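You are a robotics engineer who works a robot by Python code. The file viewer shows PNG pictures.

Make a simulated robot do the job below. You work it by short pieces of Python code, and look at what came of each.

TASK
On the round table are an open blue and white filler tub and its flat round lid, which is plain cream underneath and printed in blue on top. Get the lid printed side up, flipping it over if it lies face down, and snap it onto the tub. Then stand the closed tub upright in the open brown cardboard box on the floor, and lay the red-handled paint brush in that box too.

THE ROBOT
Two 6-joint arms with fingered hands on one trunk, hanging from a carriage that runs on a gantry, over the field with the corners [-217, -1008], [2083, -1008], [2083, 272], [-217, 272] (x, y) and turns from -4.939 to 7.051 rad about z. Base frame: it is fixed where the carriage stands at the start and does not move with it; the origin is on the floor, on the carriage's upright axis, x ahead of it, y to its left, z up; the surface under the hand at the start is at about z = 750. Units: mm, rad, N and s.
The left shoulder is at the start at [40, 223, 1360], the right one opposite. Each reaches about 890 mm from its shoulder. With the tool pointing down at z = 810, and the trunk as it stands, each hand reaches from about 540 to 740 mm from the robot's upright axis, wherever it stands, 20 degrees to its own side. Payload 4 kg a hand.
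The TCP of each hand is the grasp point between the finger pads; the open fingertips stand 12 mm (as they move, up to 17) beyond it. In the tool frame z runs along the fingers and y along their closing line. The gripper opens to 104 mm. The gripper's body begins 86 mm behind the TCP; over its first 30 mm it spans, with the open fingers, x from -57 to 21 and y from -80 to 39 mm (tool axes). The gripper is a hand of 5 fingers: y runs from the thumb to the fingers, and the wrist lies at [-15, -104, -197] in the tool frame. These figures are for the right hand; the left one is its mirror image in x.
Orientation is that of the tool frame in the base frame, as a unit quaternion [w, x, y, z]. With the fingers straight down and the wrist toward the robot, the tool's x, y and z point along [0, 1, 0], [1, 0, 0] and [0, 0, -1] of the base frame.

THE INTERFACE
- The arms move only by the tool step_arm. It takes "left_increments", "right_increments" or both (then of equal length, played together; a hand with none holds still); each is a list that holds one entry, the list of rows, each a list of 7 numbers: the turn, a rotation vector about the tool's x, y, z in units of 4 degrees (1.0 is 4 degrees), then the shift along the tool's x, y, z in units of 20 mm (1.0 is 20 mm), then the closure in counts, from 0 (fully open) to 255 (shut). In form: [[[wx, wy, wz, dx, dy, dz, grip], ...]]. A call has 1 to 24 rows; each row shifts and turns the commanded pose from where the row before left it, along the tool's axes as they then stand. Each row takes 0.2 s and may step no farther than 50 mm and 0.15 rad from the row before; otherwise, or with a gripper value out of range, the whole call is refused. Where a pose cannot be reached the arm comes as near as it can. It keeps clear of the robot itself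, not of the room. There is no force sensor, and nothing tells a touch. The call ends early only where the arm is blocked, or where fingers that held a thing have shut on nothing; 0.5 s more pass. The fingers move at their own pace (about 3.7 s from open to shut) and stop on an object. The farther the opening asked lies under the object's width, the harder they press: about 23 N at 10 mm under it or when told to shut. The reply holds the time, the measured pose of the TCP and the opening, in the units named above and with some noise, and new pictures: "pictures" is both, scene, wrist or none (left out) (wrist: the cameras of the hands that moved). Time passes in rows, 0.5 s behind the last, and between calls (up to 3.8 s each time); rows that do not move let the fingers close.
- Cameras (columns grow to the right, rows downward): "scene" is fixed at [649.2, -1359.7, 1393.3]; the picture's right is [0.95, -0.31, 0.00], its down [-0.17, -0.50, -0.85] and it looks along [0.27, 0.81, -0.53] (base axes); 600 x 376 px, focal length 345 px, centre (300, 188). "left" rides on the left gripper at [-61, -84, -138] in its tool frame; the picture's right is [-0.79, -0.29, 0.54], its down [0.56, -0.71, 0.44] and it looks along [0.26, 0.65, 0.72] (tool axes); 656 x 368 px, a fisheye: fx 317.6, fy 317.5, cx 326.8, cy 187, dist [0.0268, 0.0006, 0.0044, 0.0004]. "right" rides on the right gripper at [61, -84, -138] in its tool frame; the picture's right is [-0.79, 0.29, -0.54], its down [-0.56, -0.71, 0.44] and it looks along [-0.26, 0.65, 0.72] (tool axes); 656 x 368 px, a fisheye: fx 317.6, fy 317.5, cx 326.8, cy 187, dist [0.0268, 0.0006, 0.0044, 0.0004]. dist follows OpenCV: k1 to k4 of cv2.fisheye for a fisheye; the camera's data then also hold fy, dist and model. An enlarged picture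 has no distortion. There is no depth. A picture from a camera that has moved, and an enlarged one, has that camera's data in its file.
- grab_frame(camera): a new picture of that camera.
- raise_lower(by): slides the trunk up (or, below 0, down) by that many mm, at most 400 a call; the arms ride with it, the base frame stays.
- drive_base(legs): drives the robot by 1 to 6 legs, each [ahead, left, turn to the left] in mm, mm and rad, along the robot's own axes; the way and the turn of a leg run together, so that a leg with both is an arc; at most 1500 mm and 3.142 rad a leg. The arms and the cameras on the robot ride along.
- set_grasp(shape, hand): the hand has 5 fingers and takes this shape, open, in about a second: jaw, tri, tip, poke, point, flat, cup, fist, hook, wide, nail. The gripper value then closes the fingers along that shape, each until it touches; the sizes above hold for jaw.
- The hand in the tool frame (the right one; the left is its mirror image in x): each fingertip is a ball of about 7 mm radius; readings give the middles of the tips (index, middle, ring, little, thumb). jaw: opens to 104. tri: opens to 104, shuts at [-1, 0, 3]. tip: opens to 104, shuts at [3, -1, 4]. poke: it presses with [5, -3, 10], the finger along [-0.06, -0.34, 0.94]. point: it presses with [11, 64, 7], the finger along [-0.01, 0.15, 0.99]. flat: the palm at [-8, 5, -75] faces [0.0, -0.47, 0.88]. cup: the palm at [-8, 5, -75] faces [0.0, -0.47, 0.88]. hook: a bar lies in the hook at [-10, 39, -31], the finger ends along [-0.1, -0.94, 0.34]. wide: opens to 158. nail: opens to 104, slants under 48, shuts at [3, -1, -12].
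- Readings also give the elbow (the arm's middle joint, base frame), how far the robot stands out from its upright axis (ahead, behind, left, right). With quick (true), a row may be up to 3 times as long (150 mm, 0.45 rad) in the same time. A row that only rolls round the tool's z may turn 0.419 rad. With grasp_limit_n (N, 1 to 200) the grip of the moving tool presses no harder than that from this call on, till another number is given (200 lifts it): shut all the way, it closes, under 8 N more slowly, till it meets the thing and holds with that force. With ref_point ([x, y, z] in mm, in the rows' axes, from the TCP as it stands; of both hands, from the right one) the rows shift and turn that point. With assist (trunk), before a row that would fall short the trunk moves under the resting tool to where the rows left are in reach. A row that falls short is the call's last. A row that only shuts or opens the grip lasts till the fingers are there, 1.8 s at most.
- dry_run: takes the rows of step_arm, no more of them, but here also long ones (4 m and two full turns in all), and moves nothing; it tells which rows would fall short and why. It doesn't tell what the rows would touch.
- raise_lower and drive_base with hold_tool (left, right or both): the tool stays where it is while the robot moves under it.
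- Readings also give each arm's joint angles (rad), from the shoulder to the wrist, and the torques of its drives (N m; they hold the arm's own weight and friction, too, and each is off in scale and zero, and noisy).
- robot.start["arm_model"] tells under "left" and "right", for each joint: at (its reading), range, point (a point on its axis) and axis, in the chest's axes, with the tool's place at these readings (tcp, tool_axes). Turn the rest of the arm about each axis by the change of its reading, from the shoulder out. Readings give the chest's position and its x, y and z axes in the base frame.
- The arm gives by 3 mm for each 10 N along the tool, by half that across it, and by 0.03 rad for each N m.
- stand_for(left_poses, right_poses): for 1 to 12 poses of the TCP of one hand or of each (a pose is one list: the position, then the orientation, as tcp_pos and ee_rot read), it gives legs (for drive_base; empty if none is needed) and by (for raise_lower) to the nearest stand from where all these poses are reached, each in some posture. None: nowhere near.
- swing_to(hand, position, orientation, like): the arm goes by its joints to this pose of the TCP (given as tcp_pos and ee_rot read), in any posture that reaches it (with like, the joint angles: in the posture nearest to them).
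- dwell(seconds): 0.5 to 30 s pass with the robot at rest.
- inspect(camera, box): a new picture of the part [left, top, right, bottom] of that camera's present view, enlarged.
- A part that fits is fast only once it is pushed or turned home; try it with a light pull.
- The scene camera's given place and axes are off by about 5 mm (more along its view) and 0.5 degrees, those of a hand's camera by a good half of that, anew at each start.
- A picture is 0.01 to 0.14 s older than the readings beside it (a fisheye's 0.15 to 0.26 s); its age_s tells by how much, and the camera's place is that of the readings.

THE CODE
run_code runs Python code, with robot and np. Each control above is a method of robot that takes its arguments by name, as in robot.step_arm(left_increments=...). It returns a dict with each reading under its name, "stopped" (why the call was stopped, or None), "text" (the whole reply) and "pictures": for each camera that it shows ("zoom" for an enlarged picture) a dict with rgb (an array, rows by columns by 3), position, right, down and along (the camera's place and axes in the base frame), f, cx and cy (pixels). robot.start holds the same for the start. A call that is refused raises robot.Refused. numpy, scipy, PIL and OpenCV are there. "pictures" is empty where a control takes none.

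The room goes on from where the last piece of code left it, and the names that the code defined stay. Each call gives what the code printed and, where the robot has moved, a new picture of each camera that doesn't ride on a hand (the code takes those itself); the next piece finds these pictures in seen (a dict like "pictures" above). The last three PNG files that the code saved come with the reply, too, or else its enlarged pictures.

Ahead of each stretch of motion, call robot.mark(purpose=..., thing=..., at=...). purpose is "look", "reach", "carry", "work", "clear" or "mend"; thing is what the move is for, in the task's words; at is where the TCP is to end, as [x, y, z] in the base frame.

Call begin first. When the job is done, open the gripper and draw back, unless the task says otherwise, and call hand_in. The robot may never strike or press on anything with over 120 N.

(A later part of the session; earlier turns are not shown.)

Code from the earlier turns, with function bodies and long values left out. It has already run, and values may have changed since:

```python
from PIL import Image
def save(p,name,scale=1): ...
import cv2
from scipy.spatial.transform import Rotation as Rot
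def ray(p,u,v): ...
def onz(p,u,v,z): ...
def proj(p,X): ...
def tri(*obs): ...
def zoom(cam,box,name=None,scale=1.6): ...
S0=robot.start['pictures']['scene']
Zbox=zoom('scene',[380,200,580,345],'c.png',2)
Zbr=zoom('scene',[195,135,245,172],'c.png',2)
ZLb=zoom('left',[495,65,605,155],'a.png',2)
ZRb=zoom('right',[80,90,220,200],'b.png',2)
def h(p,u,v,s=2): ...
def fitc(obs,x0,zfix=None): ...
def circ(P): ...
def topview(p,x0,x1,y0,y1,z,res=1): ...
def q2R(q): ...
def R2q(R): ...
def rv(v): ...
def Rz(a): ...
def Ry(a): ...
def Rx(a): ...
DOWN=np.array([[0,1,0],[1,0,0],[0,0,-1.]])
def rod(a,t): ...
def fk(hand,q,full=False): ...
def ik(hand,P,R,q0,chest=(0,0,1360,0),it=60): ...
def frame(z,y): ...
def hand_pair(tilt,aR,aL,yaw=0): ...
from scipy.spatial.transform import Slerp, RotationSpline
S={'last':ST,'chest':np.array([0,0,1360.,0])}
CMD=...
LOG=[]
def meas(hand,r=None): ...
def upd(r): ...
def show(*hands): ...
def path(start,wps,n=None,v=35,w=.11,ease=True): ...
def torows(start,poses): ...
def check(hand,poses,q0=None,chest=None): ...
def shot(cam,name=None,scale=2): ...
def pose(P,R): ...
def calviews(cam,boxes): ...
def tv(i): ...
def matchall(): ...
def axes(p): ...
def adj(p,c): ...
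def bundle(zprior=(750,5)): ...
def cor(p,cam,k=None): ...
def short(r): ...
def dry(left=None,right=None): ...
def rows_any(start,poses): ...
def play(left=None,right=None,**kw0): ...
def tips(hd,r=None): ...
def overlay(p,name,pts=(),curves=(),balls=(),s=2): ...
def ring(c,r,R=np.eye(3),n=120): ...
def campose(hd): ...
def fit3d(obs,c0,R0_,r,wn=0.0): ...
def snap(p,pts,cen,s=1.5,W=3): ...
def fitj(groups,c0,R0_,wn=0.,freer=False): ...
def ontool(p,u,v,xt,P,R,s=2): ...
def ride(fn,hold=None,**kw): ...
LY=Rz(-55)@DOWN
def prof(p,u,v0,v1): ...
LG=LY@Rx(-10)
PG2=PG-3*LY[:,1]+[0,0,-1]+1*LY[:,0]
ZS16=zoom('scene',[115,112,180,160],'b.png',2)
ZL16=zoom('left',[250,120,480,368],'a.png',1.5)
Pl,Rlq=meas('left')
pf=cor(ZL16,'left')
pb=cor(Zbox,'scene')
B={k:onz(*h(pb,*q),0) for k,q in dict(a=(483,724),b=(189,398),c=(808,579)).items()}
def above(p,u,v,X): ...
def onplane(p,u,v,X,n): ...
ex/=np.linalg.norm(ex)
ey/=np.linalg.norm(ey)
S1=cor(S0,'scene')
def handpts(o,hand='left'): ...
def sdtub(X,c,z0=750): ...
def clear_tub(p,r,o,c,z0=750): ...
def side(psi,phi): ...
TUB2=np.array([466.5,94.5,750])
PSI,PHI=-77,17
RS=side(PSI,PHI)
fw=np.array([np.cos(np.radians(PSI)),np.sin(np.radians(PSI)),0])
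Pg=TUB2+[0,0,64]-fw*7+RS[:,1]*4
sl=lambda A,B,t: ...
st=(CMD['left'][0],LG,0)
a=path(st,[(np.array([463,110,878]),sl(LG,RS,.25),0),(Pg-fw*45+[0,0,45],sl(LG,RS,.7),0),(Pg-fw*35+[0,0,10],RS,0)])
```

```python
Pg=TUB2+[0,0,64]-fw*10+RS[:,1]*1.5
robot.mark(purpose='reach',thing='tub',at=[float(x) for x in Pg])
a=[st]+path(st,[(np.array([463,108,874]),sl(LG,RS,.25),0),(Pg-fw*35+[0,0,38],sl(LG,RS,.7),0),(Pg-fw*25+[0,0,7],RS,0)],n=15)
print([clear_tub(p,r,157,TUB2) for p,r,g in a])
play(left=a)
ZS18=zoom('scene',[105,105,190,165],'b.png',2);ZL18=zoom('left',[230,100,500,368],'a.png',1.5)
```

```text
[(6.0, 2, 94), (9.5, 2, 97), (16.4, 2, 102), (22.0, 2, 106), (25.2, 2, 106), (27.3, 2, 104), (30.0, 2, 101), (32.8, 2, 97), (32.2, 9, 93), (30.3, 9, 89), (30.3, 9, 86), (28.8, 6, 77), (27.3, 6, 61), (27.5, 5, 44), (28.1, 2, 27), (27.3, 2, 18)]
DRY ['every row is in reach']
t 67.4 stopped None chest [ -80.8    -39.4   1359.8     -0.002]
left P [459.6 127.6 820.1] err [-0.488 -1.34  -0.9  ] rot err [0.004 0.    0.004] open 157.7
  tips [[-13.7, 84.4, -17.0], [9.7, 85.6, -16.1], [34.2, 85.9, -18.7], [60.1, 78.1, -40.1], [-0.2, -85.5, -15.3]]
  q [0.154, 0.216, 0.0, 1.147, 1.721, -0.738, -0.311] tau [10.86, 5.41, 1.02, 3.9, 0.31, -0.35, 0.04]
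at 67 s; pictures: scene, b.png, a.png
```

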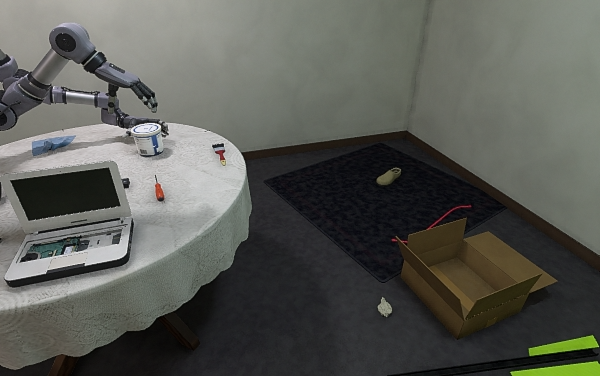

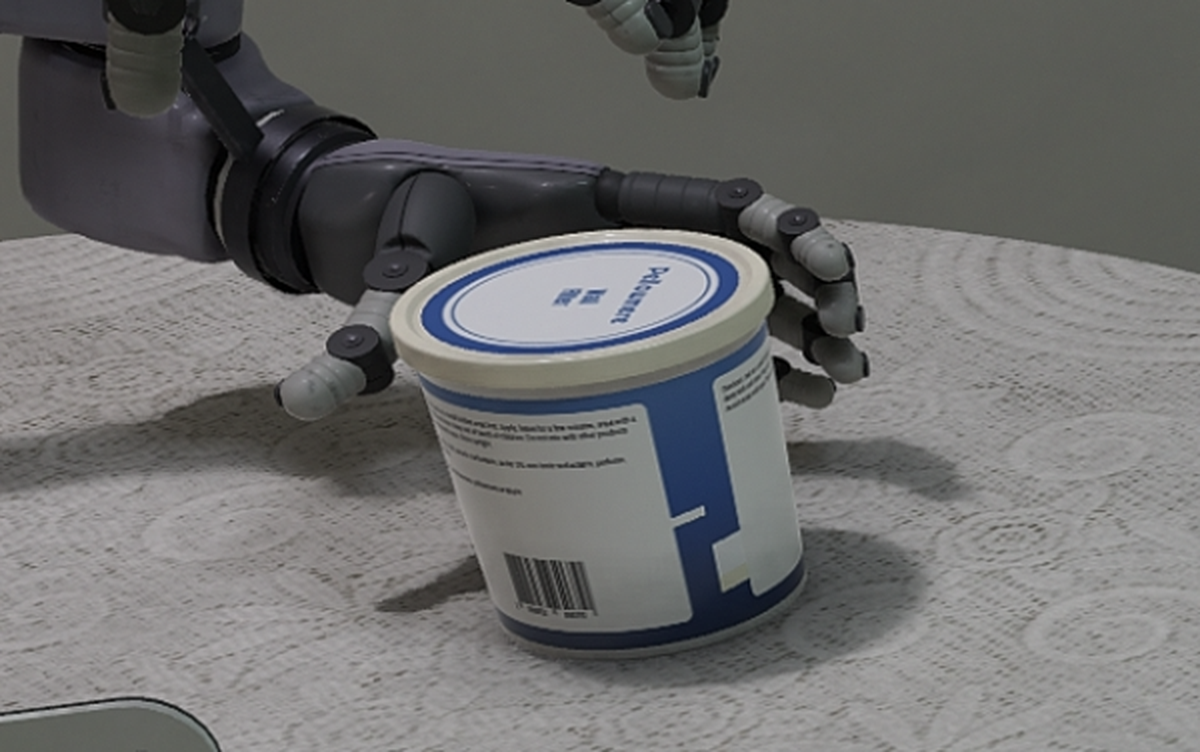

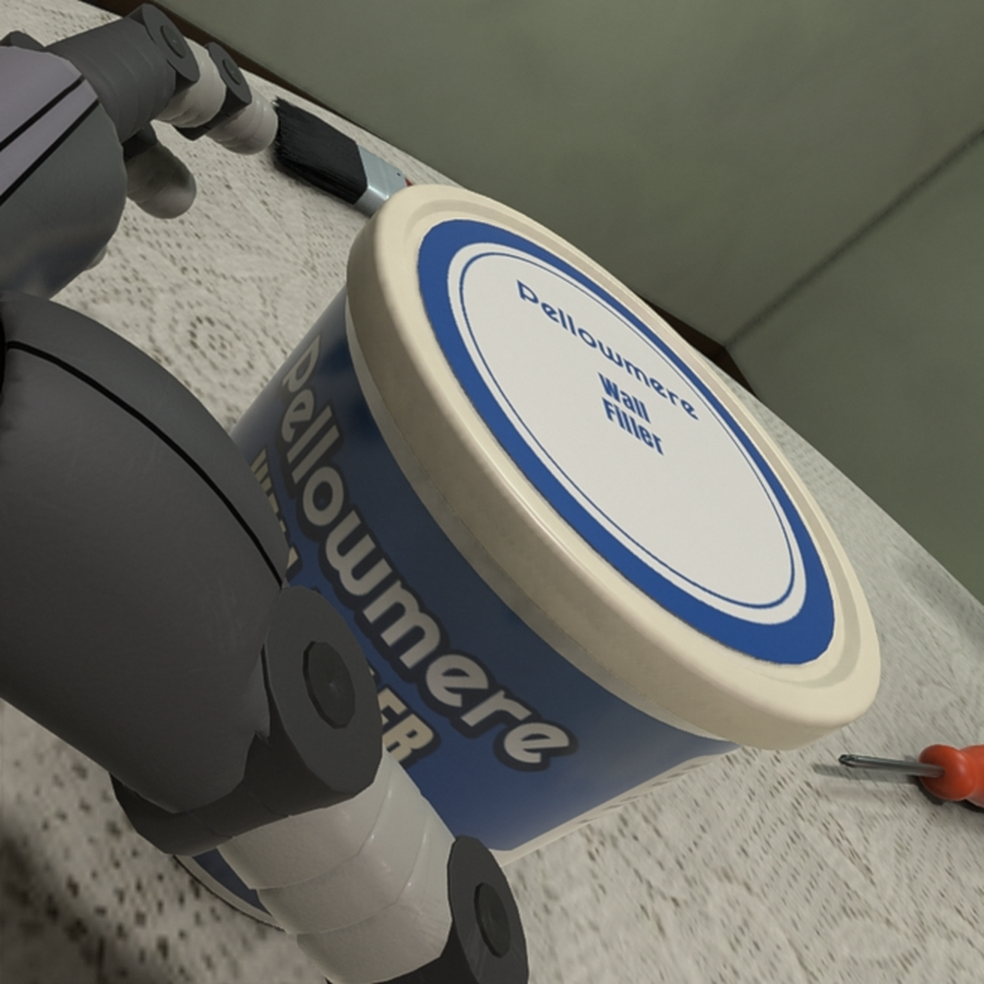

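```python
pL=cor(ZL18,'left');pS=cor(ZS18,'scene')
gL=snap(pL,[(440,185),(520,215),(620,283),(720,375),(800,478),(860,585)],np.array([620,450]))
gL2=snap(pL,[(349,310),(375,385),(620,693),(700,732),(760,749)],np.array([620,450]))
gS=snap(pS,[(420,372),(480,393),(560,394),(640,380),(720,350)],np.array([582,310]),2)
gS2=snap(pS,[(410,290),(470,258),(540,236),(620,229),(700,233)],np.array([582,310]),2)
c18,R18,e=fitj([(gL,57.6,7.2,1),(gL2,58,0,1),(gS,58,0,.4),(gS2,57.6,7.3,.3)],np.array([466,94,853.]),np.eye(3),wn=300);print(c18,R18[:,2],e)
assert np.linalg.norm(c18[:2]-TUB2[:2])<8
TUB2[:2]=c18[:2];Pg=TUB2+[0,0,64.5]-fw*10.5+RS[:,1]*2
play(left=path(CMD['left'],[(Pg,RS,45)],n=4)+[(Pg,RS,255)]*2)
ZS19=zoom('scene',[105,105,190,165],'b.png',2);ZL19=zoom('left',[230,100,500,368],'a.png',1.5);ST19=dict(S['last'])
```

```text
[466.618  92.83  853.256] [-0.001  0.001  1.   ] (2.478293083327549, np.float64(0.00032169192446084043))
DRY ['every row is in reach']
t 71.1 stopped None chest [ -80.5    -39.1   1359.8     -0.001]
left P [467.1 103.6 813.7] err [ 0.895  0.089 -0.8  ] rot err [ 0.005 -0.001  0.002] open 98.9
  tips [[-11.0, 56.2, 4.5], [10.0, 51.0, 4.0], [29.9, 48.0, 0.8], [53.0, 48.6, -14.5], [0.3, -68.7, -1.8]]
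  q [0.18, 0.164, 0.0, 1.112, 1.688, -0.723, -0.332] tau [9.95, 1.57, 0.95, 2.54, 0.24, -0.96, -0.06]
at 71 s; pictures: scene, b.png, a.png
```

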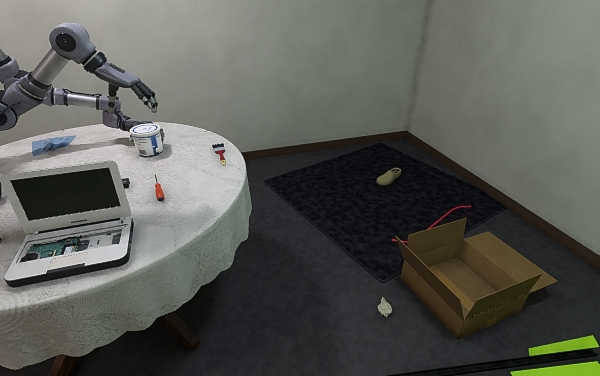

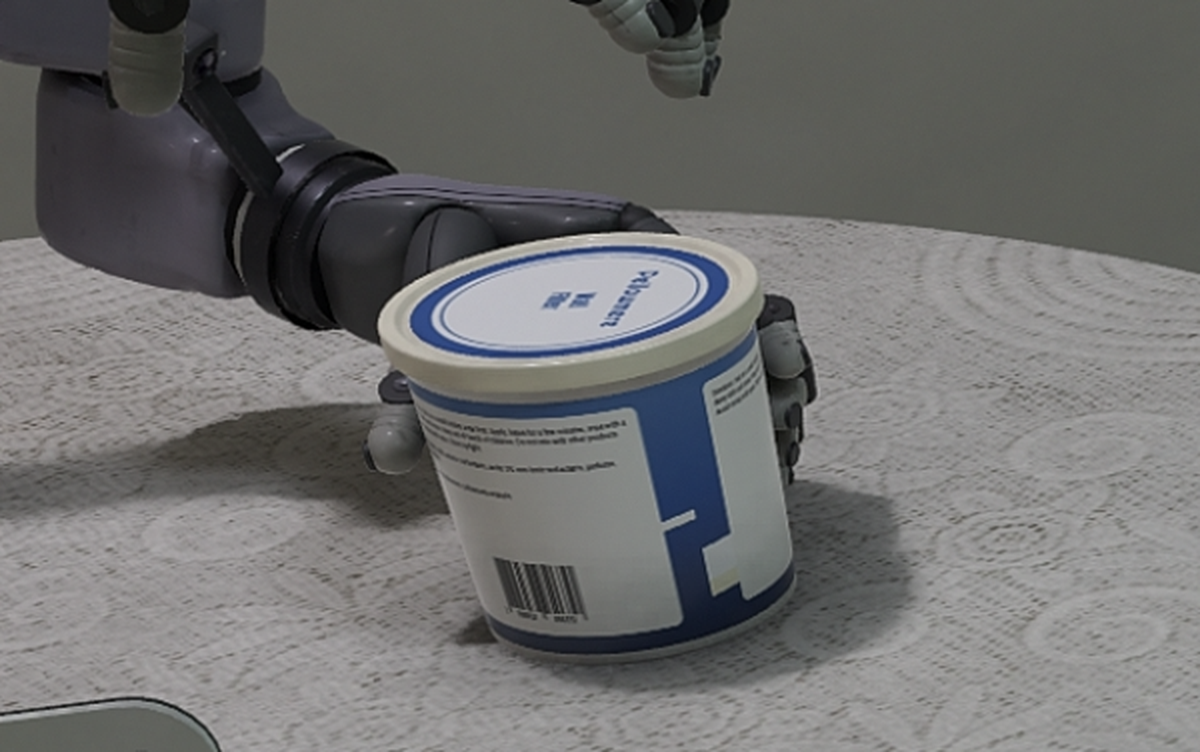

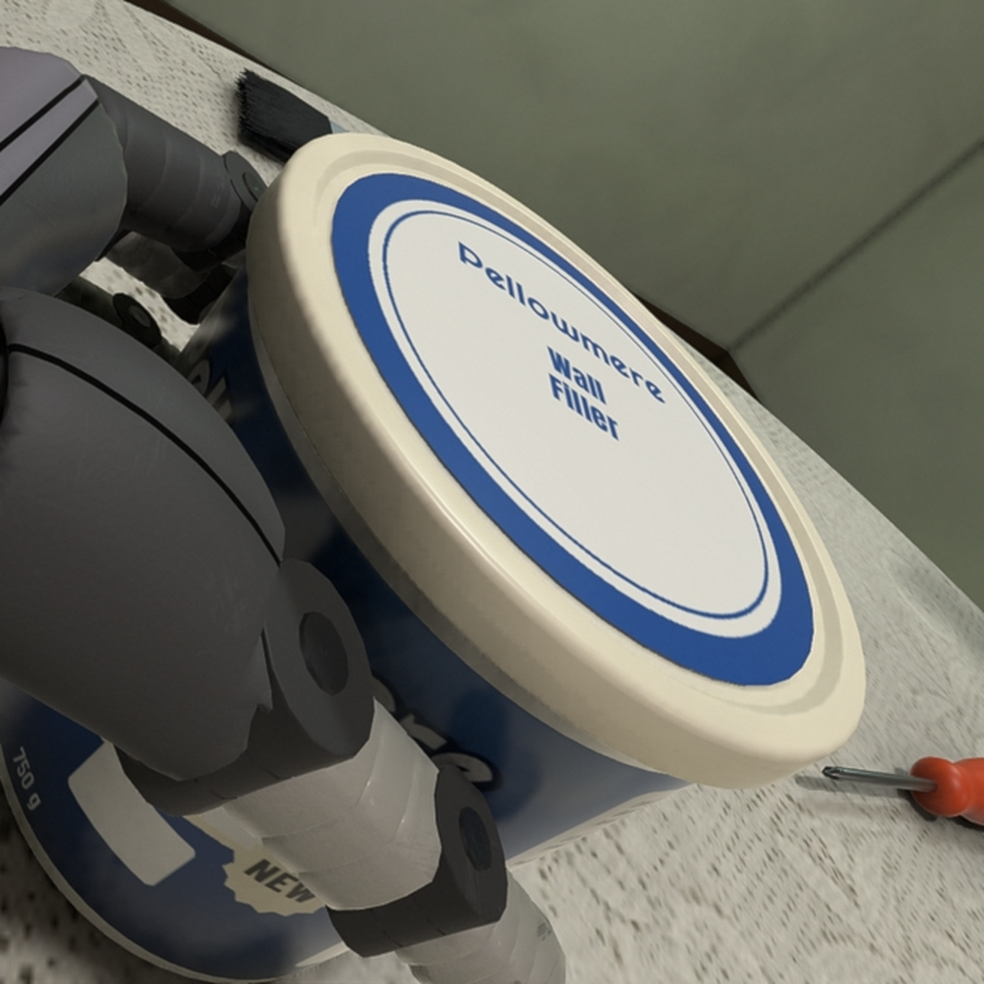

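```python
robot.mark(purpose='carry',thing='tub',at=[1890,-535,70])
play(left=[(Pg+[0,0,d],RS,255) for d in (2,6,11,16,20)])
ZS20=zoom('scene',[105,105,190,165],'b.png',2);ZL20=zoom('left',[230,100,500,368],'a.png',1.5)
def shift(p,q,boxes=((350,225,420,300),(0,490,40,545),(150,560,210,610))):
    a=cv2.cvtColor(np.asarray(p['rgb']).astype(np.uint8),cv2.COLOR_RGB2GRAY);b=cv2.cvtColor(np.asarray(q['rgb']).astype(np.uint8),cv2.COLOR_RGB2GRAY);o=[]
    for l,t,r,bt in boxes:
        cc=cv2.matchTemplate(b,a[t:bt,l:r],cv2.TM_CCOEFF_NORMED);v,u=np.unravel_index(cc.argmax(),cc.shape);o.append((int(u-l),int(v-t),round(float(cc.max()),2)))
    return o
print(shift(ZL19,ZL20))
```

```text
DRY ['every row is in reach']
t 72.8 stopped None chest [ -81.2    -39.4   1359.8     -0.001]
left P [465.4 103.  834.4] err [-0.805 -0.511 -0.1  ] rot err [0.001 0.001 0.001] open 95.2
  tips [[-10.5, 49.0, 4.2], [9.8, 48.0, 4.6], [30.2, 47.1, 0.1], [51.2, 38.9, -11.5], [1.0, -61.1, 0.6]]
  q [0.136, 0.162, 0.0, 1.241, 1.59, -0.712, -0.199] tau [15.62, 2.43, 1.41, 5.53, 1.28, -0.32, 0.39]
[(9, 24, 0.54), (537, -109, 0.52), (-4, 9, 0.74)]
at 73 s; pictures: scene, b.png, a.png
```

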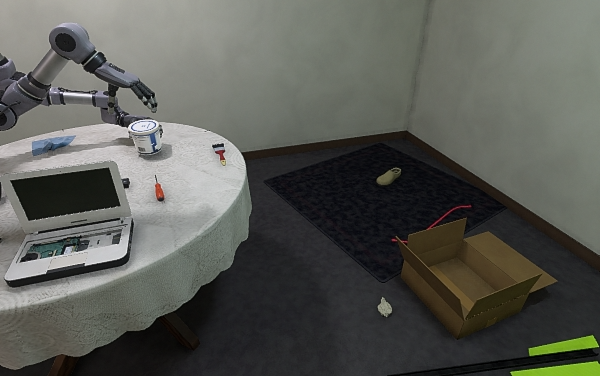

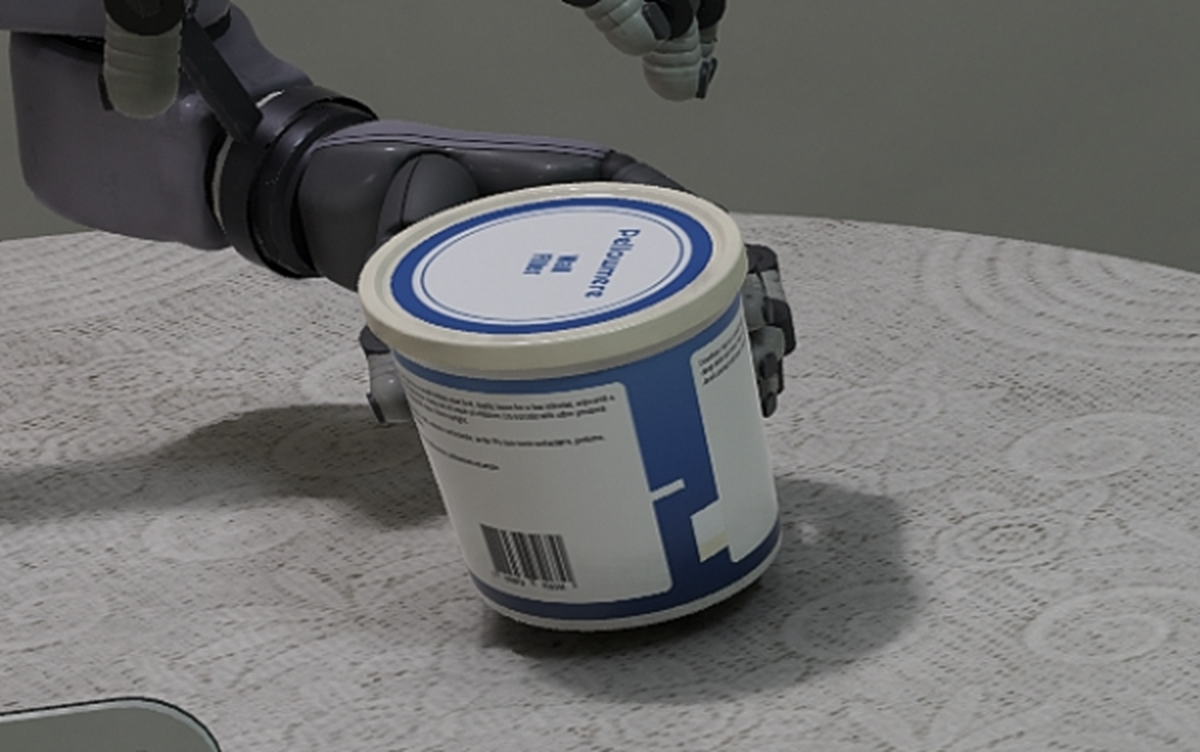

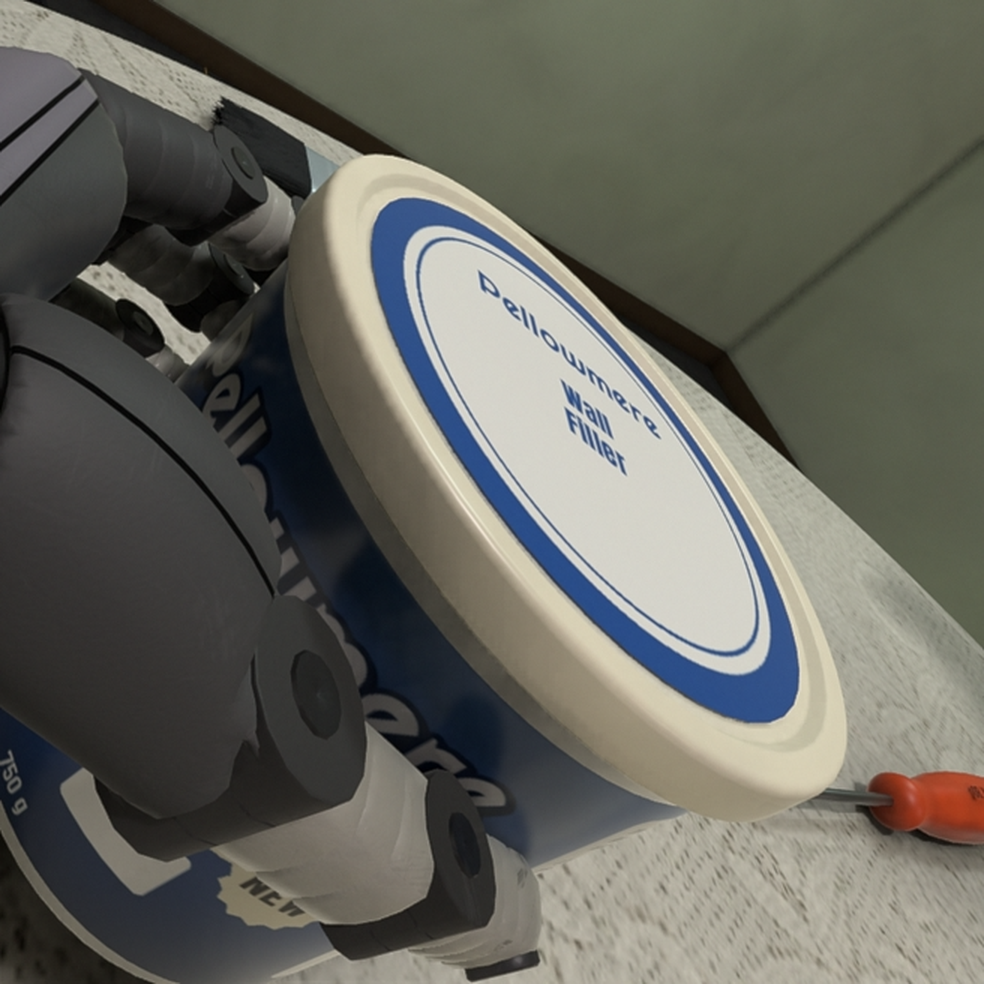

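```python
upd(robot.dwell(seconds=1.5));show('left')
ZS21=zoom('scene',[105,105,190,165],'b.png',2);ZL21=zoom('left',[230,100,500,368],'a.png',1.5)
BX=((365,250,425,320),(0,495,25,550),(150,575,210,620))
print(shift(ZL20,ZL21,BX))
```

```text
t 74.3 stopped None chest [ -81.2    -39.4   1359.8     -0.001]
left P [465.2 103.3 834.3] err [-1.005 -0.211 -0.2  ] rot err [0.001 0.001 0.001] open 95.1
  tips [[-10.5, 49.0, 4.2], [10.9, 47.3, 4.0], [30.0, 45.5, -0.3], [51.2, 38.9, -11.5], [0.2, -61.7, -0.1]]
  q [0.136, 0.164, 0.0, 1.239, 1.59, -0.712, -0.199] tau [15.62, 2.38, 1.15, 5.37, 1.28, -0.25, 0.39]
[(2, 2, 0.98), (1, 2, 0.92), (2, 3, 0.86)]
at 74 s; pictures: scene, b.png, a.png
```

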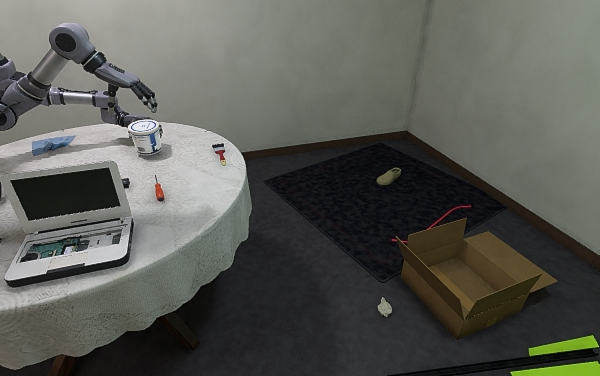

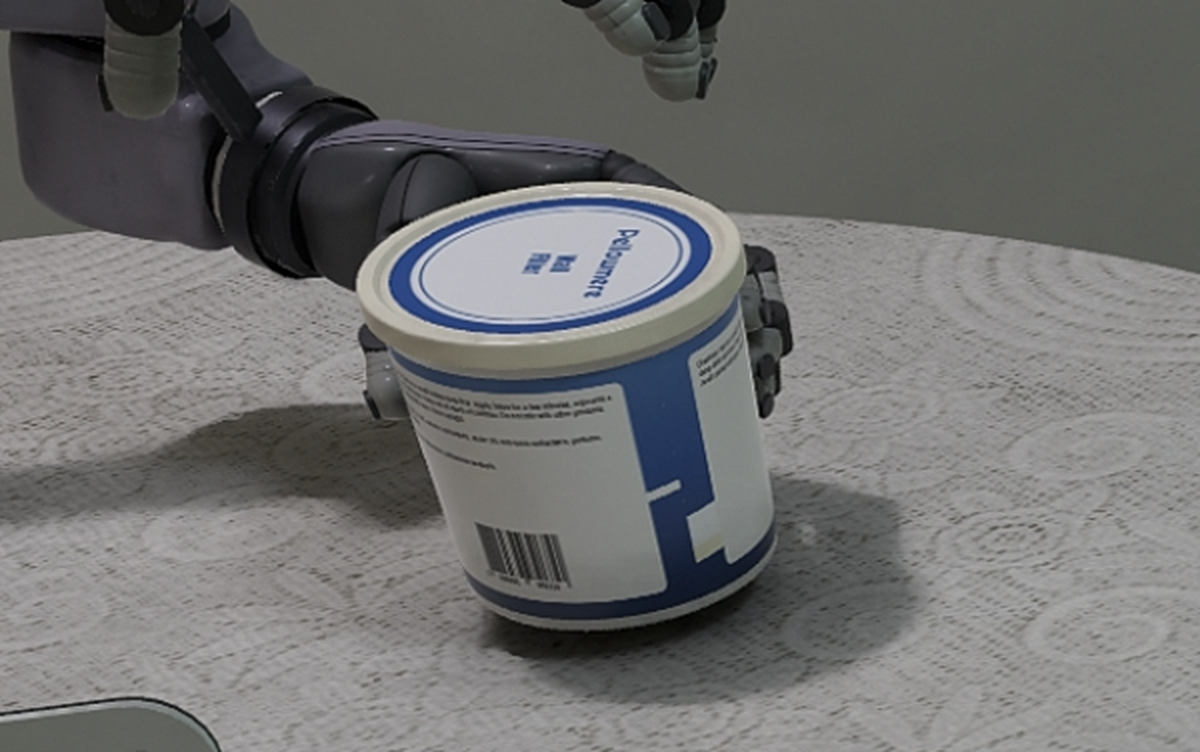

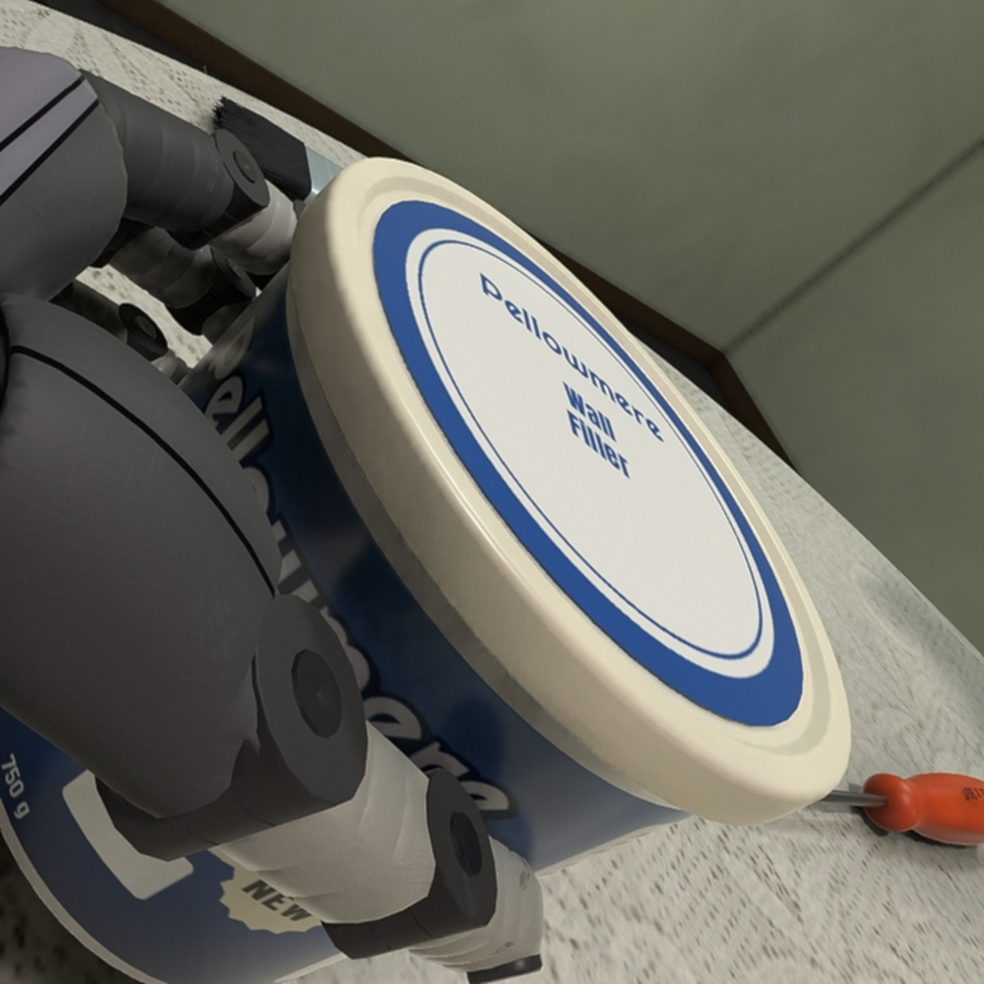

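```python
for nm,a,b,c in [('hole',(667,533),(933,467),(1123,925)),('rivet near',(544,307),(510,777),(595,643)),('rivet far',(651,293),(435,731),(676,578))]:
    print(nm,tri(h(cor(Zbr,'scene'),*a),h(cor(ZLb,'left',0),*b),h(cor(ZRb,'right',0),*c)))
BR=np.array([743,-40,762.]);DRV=np.array([181,180,0.])
robot.mark(purpose='reach',thing='paint brush',at=[float(x) for x in BR])
a=path(CMD['right'],[(BR-DRV+[0,0,75],DOWN,170)],n=9);check('right',a+[(BR-DRV,DOWN,0)])
assert dry(right=a+[(BR-DRV,DOWN,170)])
play(left=path(CMD['left'],[(Pg+[0,0,42],RS,255)],n=9),right=a)
ZL22=zoom('left',[230,100,500,368]);print(shift(ZL21,ZL22,BX))
assert max(abs(s[0])+abs(s[1]) for s in shift(ZL21,ZL22,BX))<12
ride(robot.drive_base,legs=[[181,180,0]])
ZL23=zoom('left',[230,100,500,368],'a.png',1.5);print(shift(ZL21,ZL23,BX))
ZR23=zoom('right',[120,110,420,368],'b.png',2)
```

```text
hole (array([ 744.331, -100.364,  760.958]), [0.7904079276101934, 0.6872751086382584, 0.7296578368701816])
rivet near (array([733.007,   6.648, 763.321]), [0.6434329885346167, 0.8498773013090907, 0.4801118284847108])
rivet far (array([755.121,   6.932, 763.117]), [0.7776505791037607, 0.9974545536535256, 0.5923288269700673])
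right 10 rows; max err 0.000 min margin 0.223 max dq 0.43 min wrist z 959 min elbow z 1061 [ 0.592 -0.145  0.     0.587 -0.277 -0.55   0.229]
DRY ['every row is in reach']
DRY ['every row is in reach']
t 77.3 stopped None chest [ -81.1    -39.4   1359.8     -0.001]
left P [466.1 103.  855.3] err [-0.105 -0.511 -1.2  ] rot err [0.001 0.001 0.001] open 96.3
  tips [[-9.5, 48.1, 4.4], [10.6, 46.6, 4.5], [28.8, 45.7, 1.1], [51.2, 38.9, -11.5], [1.3, -61.7, -0.2]]
  q [0.105, 0.162, 0.0, 1.353, 1.497, -0.709, -0.073] tau [16.1, 3.0, 1.11, 5.56, 1.12, 0.21, 0.31]
right P [ 559.5 -220.5  837.6] err [-2.5 -0.5  0.6] rot err [0.003 0.003 0.   ] open 58.2
  tips [[8.5, 40.7, 3.7], [-10.1, 34.0, 4.2], [-29.0, 33.8, -0.4], [-49.8, 33.4, -12.0], [0.6, -33.1, 3.7]]
  q [0.496, -0.171, 0.0, 1.021, -0.216, -0.883, 0.115] tau [17.26, -2.24, 0.14, 8.0, -0.85, 0.66, -0.05]
[(2, 3, 0.9), (0, 0, 0.81), (0, 1, 0.95)]
t 79.8 stopped None chest [ 100.5    136.7   1359.4     -0.005]
left P [647.9 280.5 856.9] err [-0.108 -0.511 -1.2  ] rot err [0.003 0.003 0.001] open 96.4
  tips [[-9.5, 48.1, 4.4], [10.6, 46.6, 4.5], [28.8, 45.7, 1.1], [51.2, 38.9, -11.5], [1.3, -61.7, -0.2]]
  q [0.105, 0.162, 0.0, 1.353, 1.497, -0.709, -0.073] tau [15.51, 2.21, 0.83, 5.84, 1.18, 0.18, 0.33]
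right P [742.8 -46.9 836.5] err [-2.502 -0.489  0.6  ] rot err [ 0.003  0.003 -0.   ] open 53.2
  tips [[9.0, 33.1, 4.1], [-10.1, 34.0, 4.2], [-29.0, 33.8, -0.4], [-49.8, 33.4, -12.0], [0.6, -33.1, 3.7]]
  q [0.494, -0.171, 0.0, 1.023, -0.216, -0.885, 0.113] tau [17.61, -3.31, 0.18, 7.95, -0.86, 0.68, -0.04]
[(1, 2, 0.97), (0, 0, 0.84), (0, 1, 0.92)]
at 80 s; pictures: scene, a.png, b.png
```

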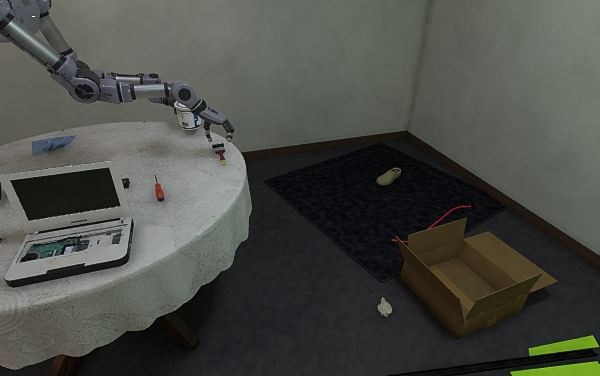

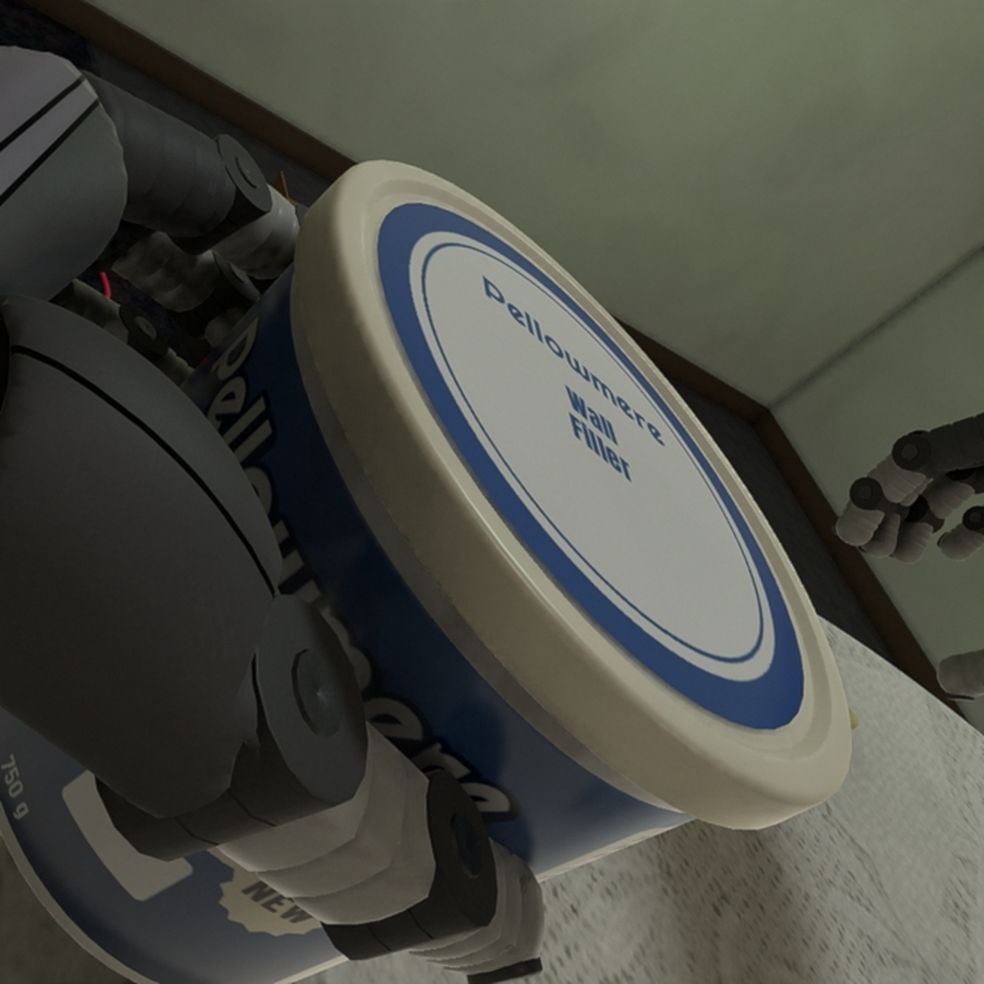

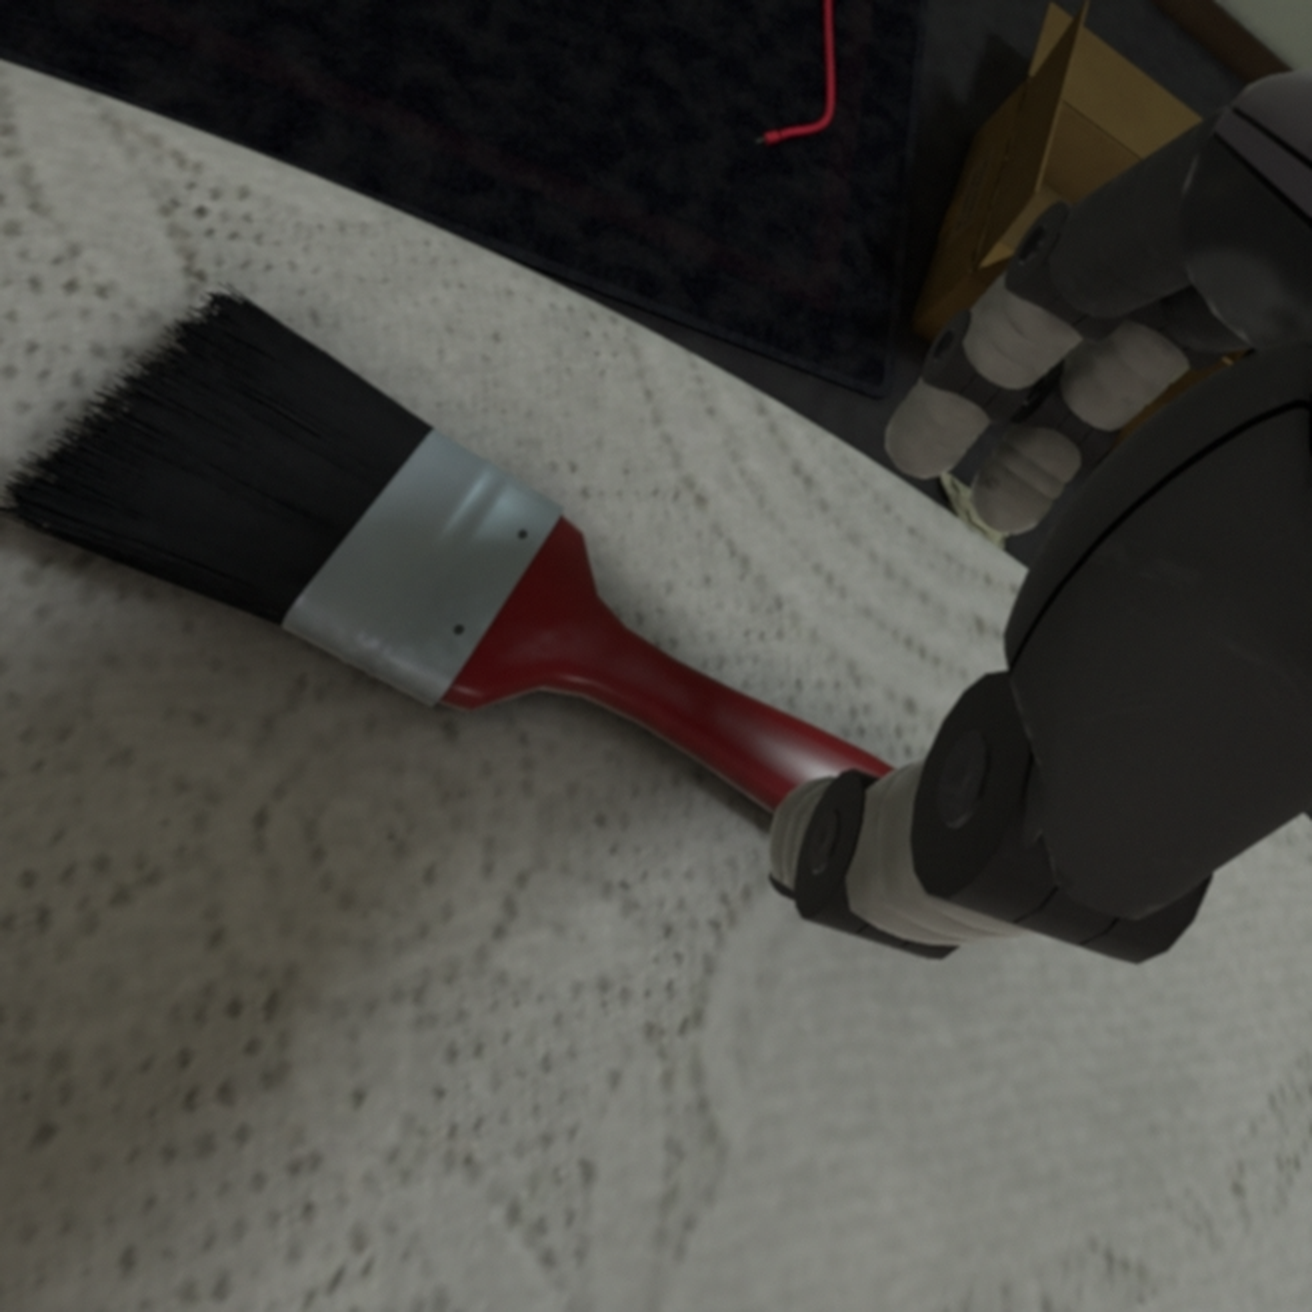

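```python
p=cor(ZR23,'right');r1=onz(*h(p,459,630),763.3);r2=onz(*h(p,523,534),763.3);print(r1,r2,onz(*h(p,835,765),762))
BR=np.array([744.8,-40,761.5])
play(right=path(CMD['right'],[(BR+[0,0,20],DOWN,190),(BR,DOWN,198)],n=5)+[(BR,DOWN,245)],grasp_limit_n=200)
print(tips('right'))
ZS24=zoom('scene',[195,130,250,172],'b.png',2);ZR24=zoom('right',[120,110,420,368],'a.png',1.5)
```

```text
[734.178   7.766 763.3  ] [756.374   7.891 763.3  ] [747.96  -71.159 762.   ]
DRY ['every row is in reach']
t 82.8 stopped None chest [ 100.5    136.6   1359.4     -0.005]
right P [742.1 -37.9 767.1] err [-2.7  2.1  5.6] rot err [ 0.     0.    -0.003] open 26.7
  tips [[7.2, 12.4, 0.6], [-10.3, 19.9, 2.6], [-27.5, 20.0, 0.1], [-48.3, 21.9, -12.2], [0.6, -7.2, -1.6]]
  q [0.576, -0.159, 0.0, 0.63, -0.291, -0.581, 0.234] tau [14.52, -2.37, -0.19, 5.02, -0.61, 0.54, 0.06]
[[754.52  -30.735 766.5  ]
 [761.971 -48.256 764.5  ]
 [762.022 -65.456 767.   ]
 [763.863 -86.262 779.3  ]
 [734.902 -37.28  768.7  ]]
at 83 s; pictures: scene, b.png, a.png
```

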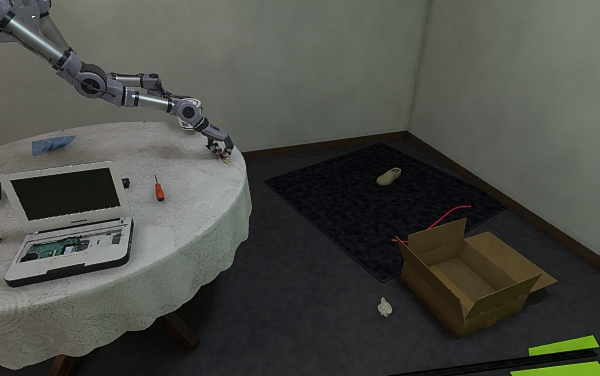

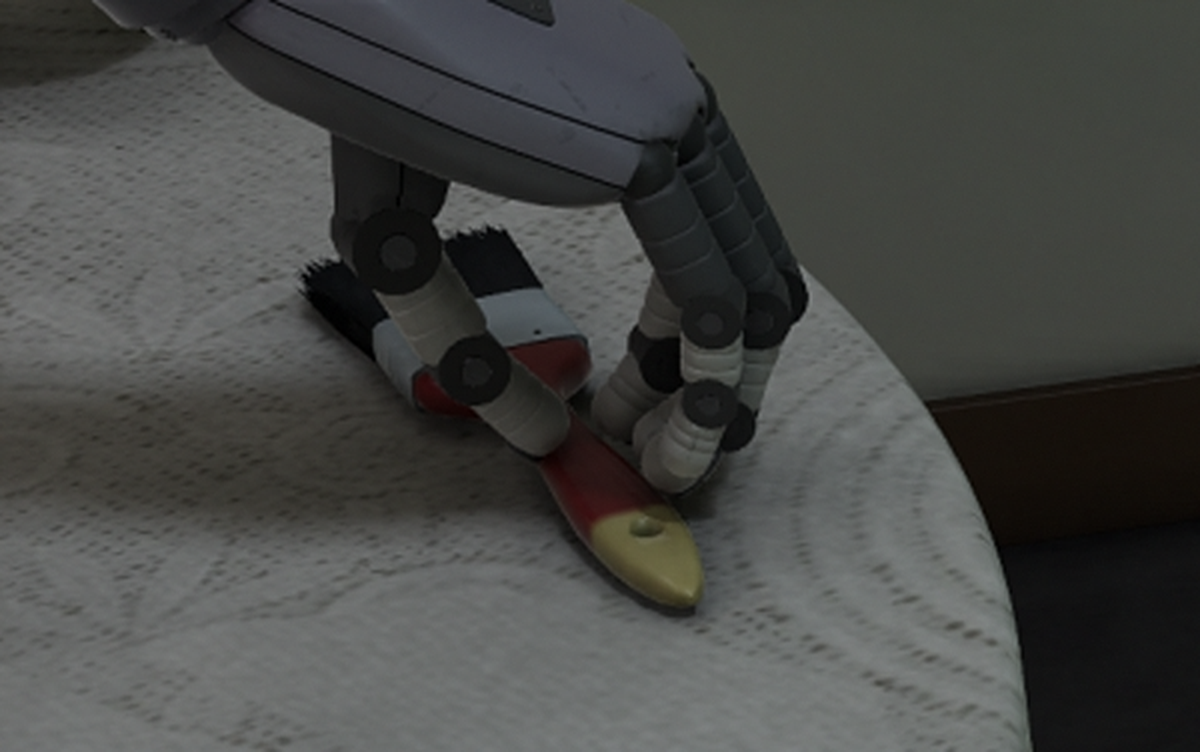

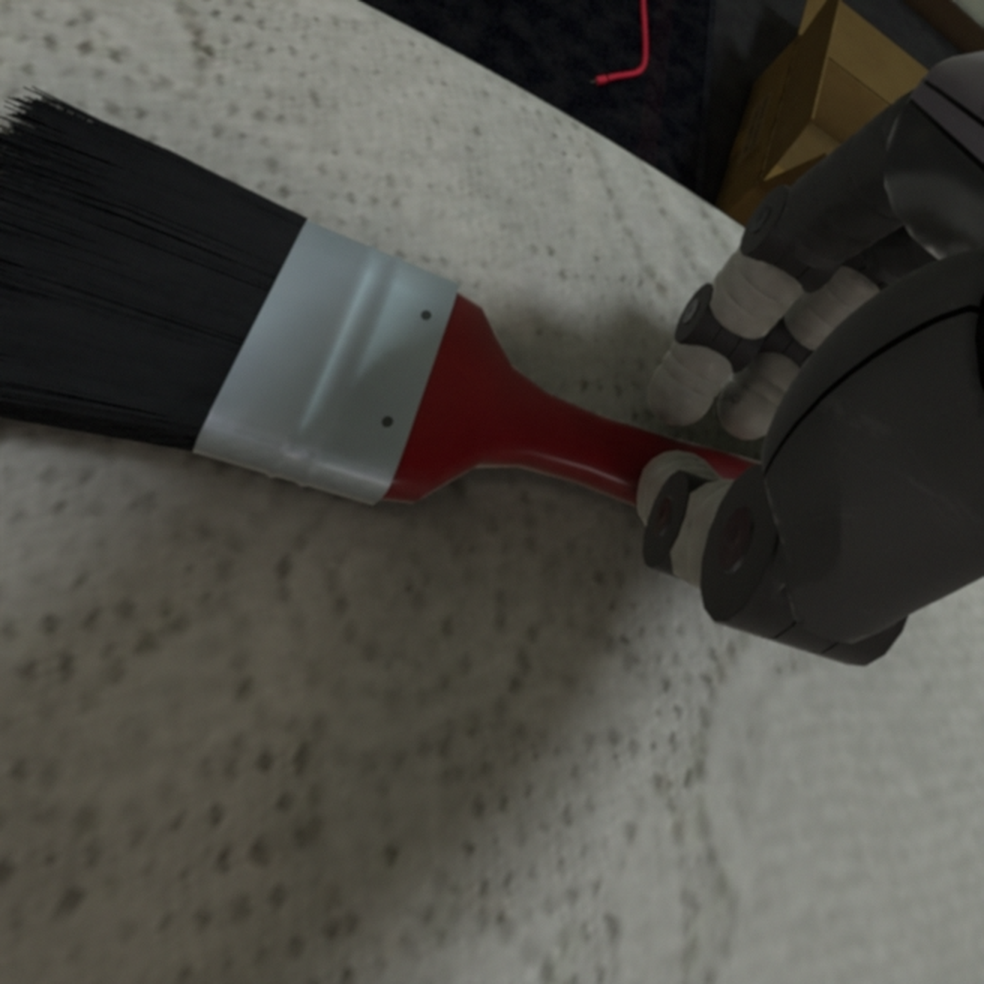

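```python
print(LOG[-1]['text'][-500:])
p=cor(ZR24,'right');r1=onz(*h(p,387,421,1.5),763.3);r2=onz(*h(p,426,315,1.5),763.3);print(r1,r2,onz(*h(cor(ZS24,'scene'),647,526),761),onz(*h(cor(ZS24,'scene'),537,331),763.3))
for q in [(194,452),(374,504),(305,218),(458,293)]: print(onz(*h(p,*q,1.5),758))
Zq=zoom('scene',[206,142,238,168],'b.png',2)
tvw=topview(p,690,800,-90,90,760,.2);Image.fromarray(tvw).save('a.png')
ZL24=zoom('left',[230,100,500,368]);print(shift(ZL21,ZL24,BX))
```

```text
-1.6]]
right_joint angles: [0.576, -0.159, 0.0, 0.63, -0.291, -0.581, 0.234]
right_joint torques: [14.52, -2.37, -0.19, 5.02, -0.61, 0.54, 0.06]
right_elbow: [350.4, -32.4, 1090.2]
right joints allow a turn about the tool's z of: [0.698, -0.524]
trunk travel left (down, up): [-613.0, 187.0]
robot x, y, heading: [101.1, 133.4, -0.004]
stands out: [701.0, 94.0, 365.0, 287.0]
chest position: [100.5, 136.6, 1359.4]
chest axes: [[1.0, -0.0055, -0.0005], [0.0055, 1.0, -0.0002], [0.0005, 0.0002, 1.0]]
[718.814  14.698 763.3  ] [740.147  19.43  763.3  ] [753.992 -84.743 761.   ] [742.419  21.939 763.3  ]
[701.329  35.985 758.   ]
[707.517   8.786 758.   ]
[747.056  47.225 758.   ]
[751.324  16.821 758.   ]
[(1, 3, 0.95), (0, 0, 0.89), (-1, 1, 0.95)]
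at 83 s; pictures: b.png, a.png
```

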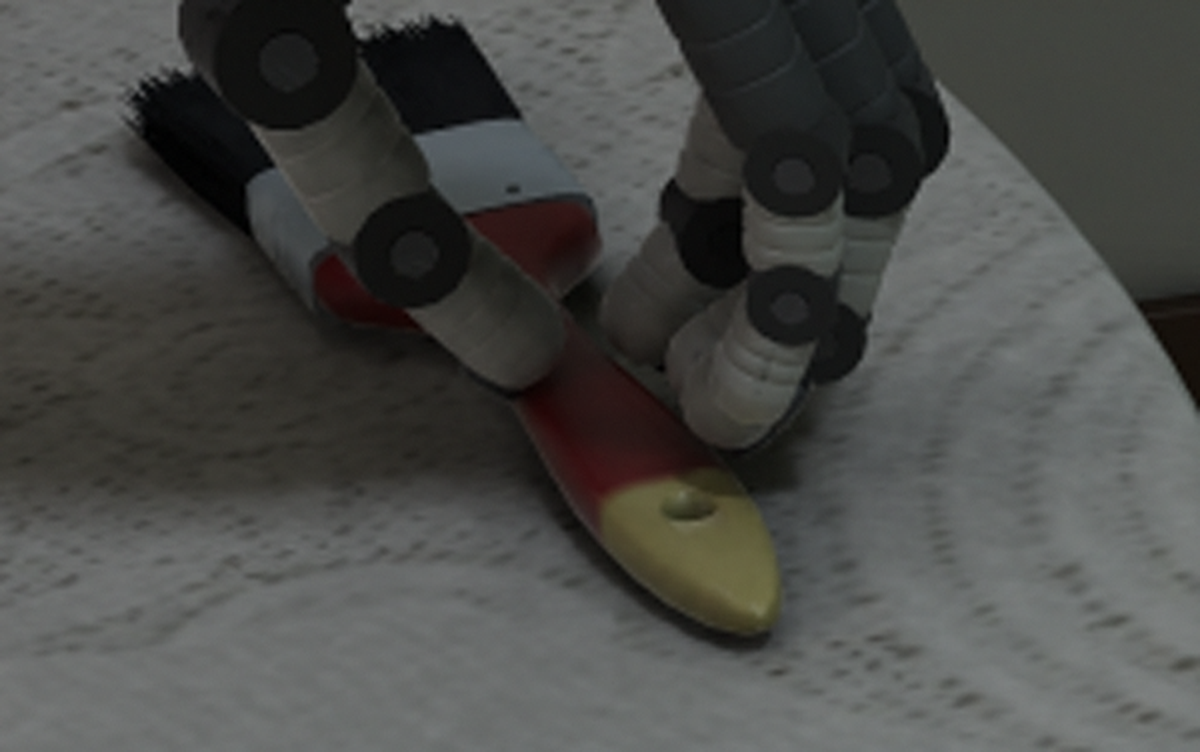

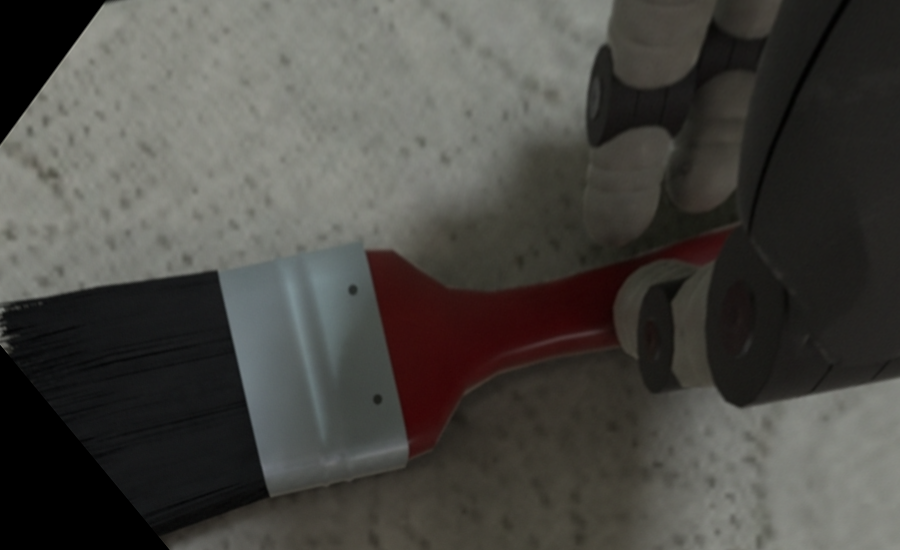

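```python
RB=Rz(12.3)@DOWN;BF=np.array([727.6,27.3,761.8])
robot.mark(purpose='mend',thing='paint brush',at=[float(x) for x in BF])
a=[(p,r,143) for p,r,g in path(CMD['right'],[(BR+[-2,8,26],Rz(2)@DOWN,143),(BF+[0,0,26],RB,143)],n=7)]
a+=path(a[-1],[(BF,RB,143)],n=3);a+=[a[-1]]
check('right',a)
if dry(right=a):
    play(right=a);print(tips('right'))
    ZS25=zoom('scene',[195,130,245,166],'b.png',2);ZR25=zoom('right',[200,110,420,368],'a.png',1.5)
```

```text
right 11 rows; max err 0.000 min margin 0.153 max dq 0.11 min wrist z 959 min elbow z 1083 [ 0.557 -0.234  0.     0.655 -0.185 -0.586 -0.04 ]
DRY ['every row is in reach']
DRY ['every row is in reach']
t 85.5 stopped None chest [ 100.5    136.7   1359.4     -0.005]
right P [724.4  27.2 764. ] err [-3.2 -0.1  2.2] rot err [-0.001  0.006 -0.004] open 68.0
  tips [[8.5, 40.4, 3.3], [-10.1, 42.2, 4.2], [-30.3, 42.4, 0.0], [-52.1, 42.4, -13.1], [0.7, -42.5, 3.1]]
  q [0.538, -0.237, 0.0, 0.698, -0.188, -0.616, -0.042] tau [16.51, -4.2, 0.75, 7.29, -0.67, 0.65, -0.06]
[[762.104  43.971 760.478]
 [767.755  26.16  759.557]
 [772.205   6.453 763.744]
 [776.845 -14.856 776.83 ]
 [682.679  18.981 761.139]]
at 86 s; pictures: scene, b.png, a.png
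```

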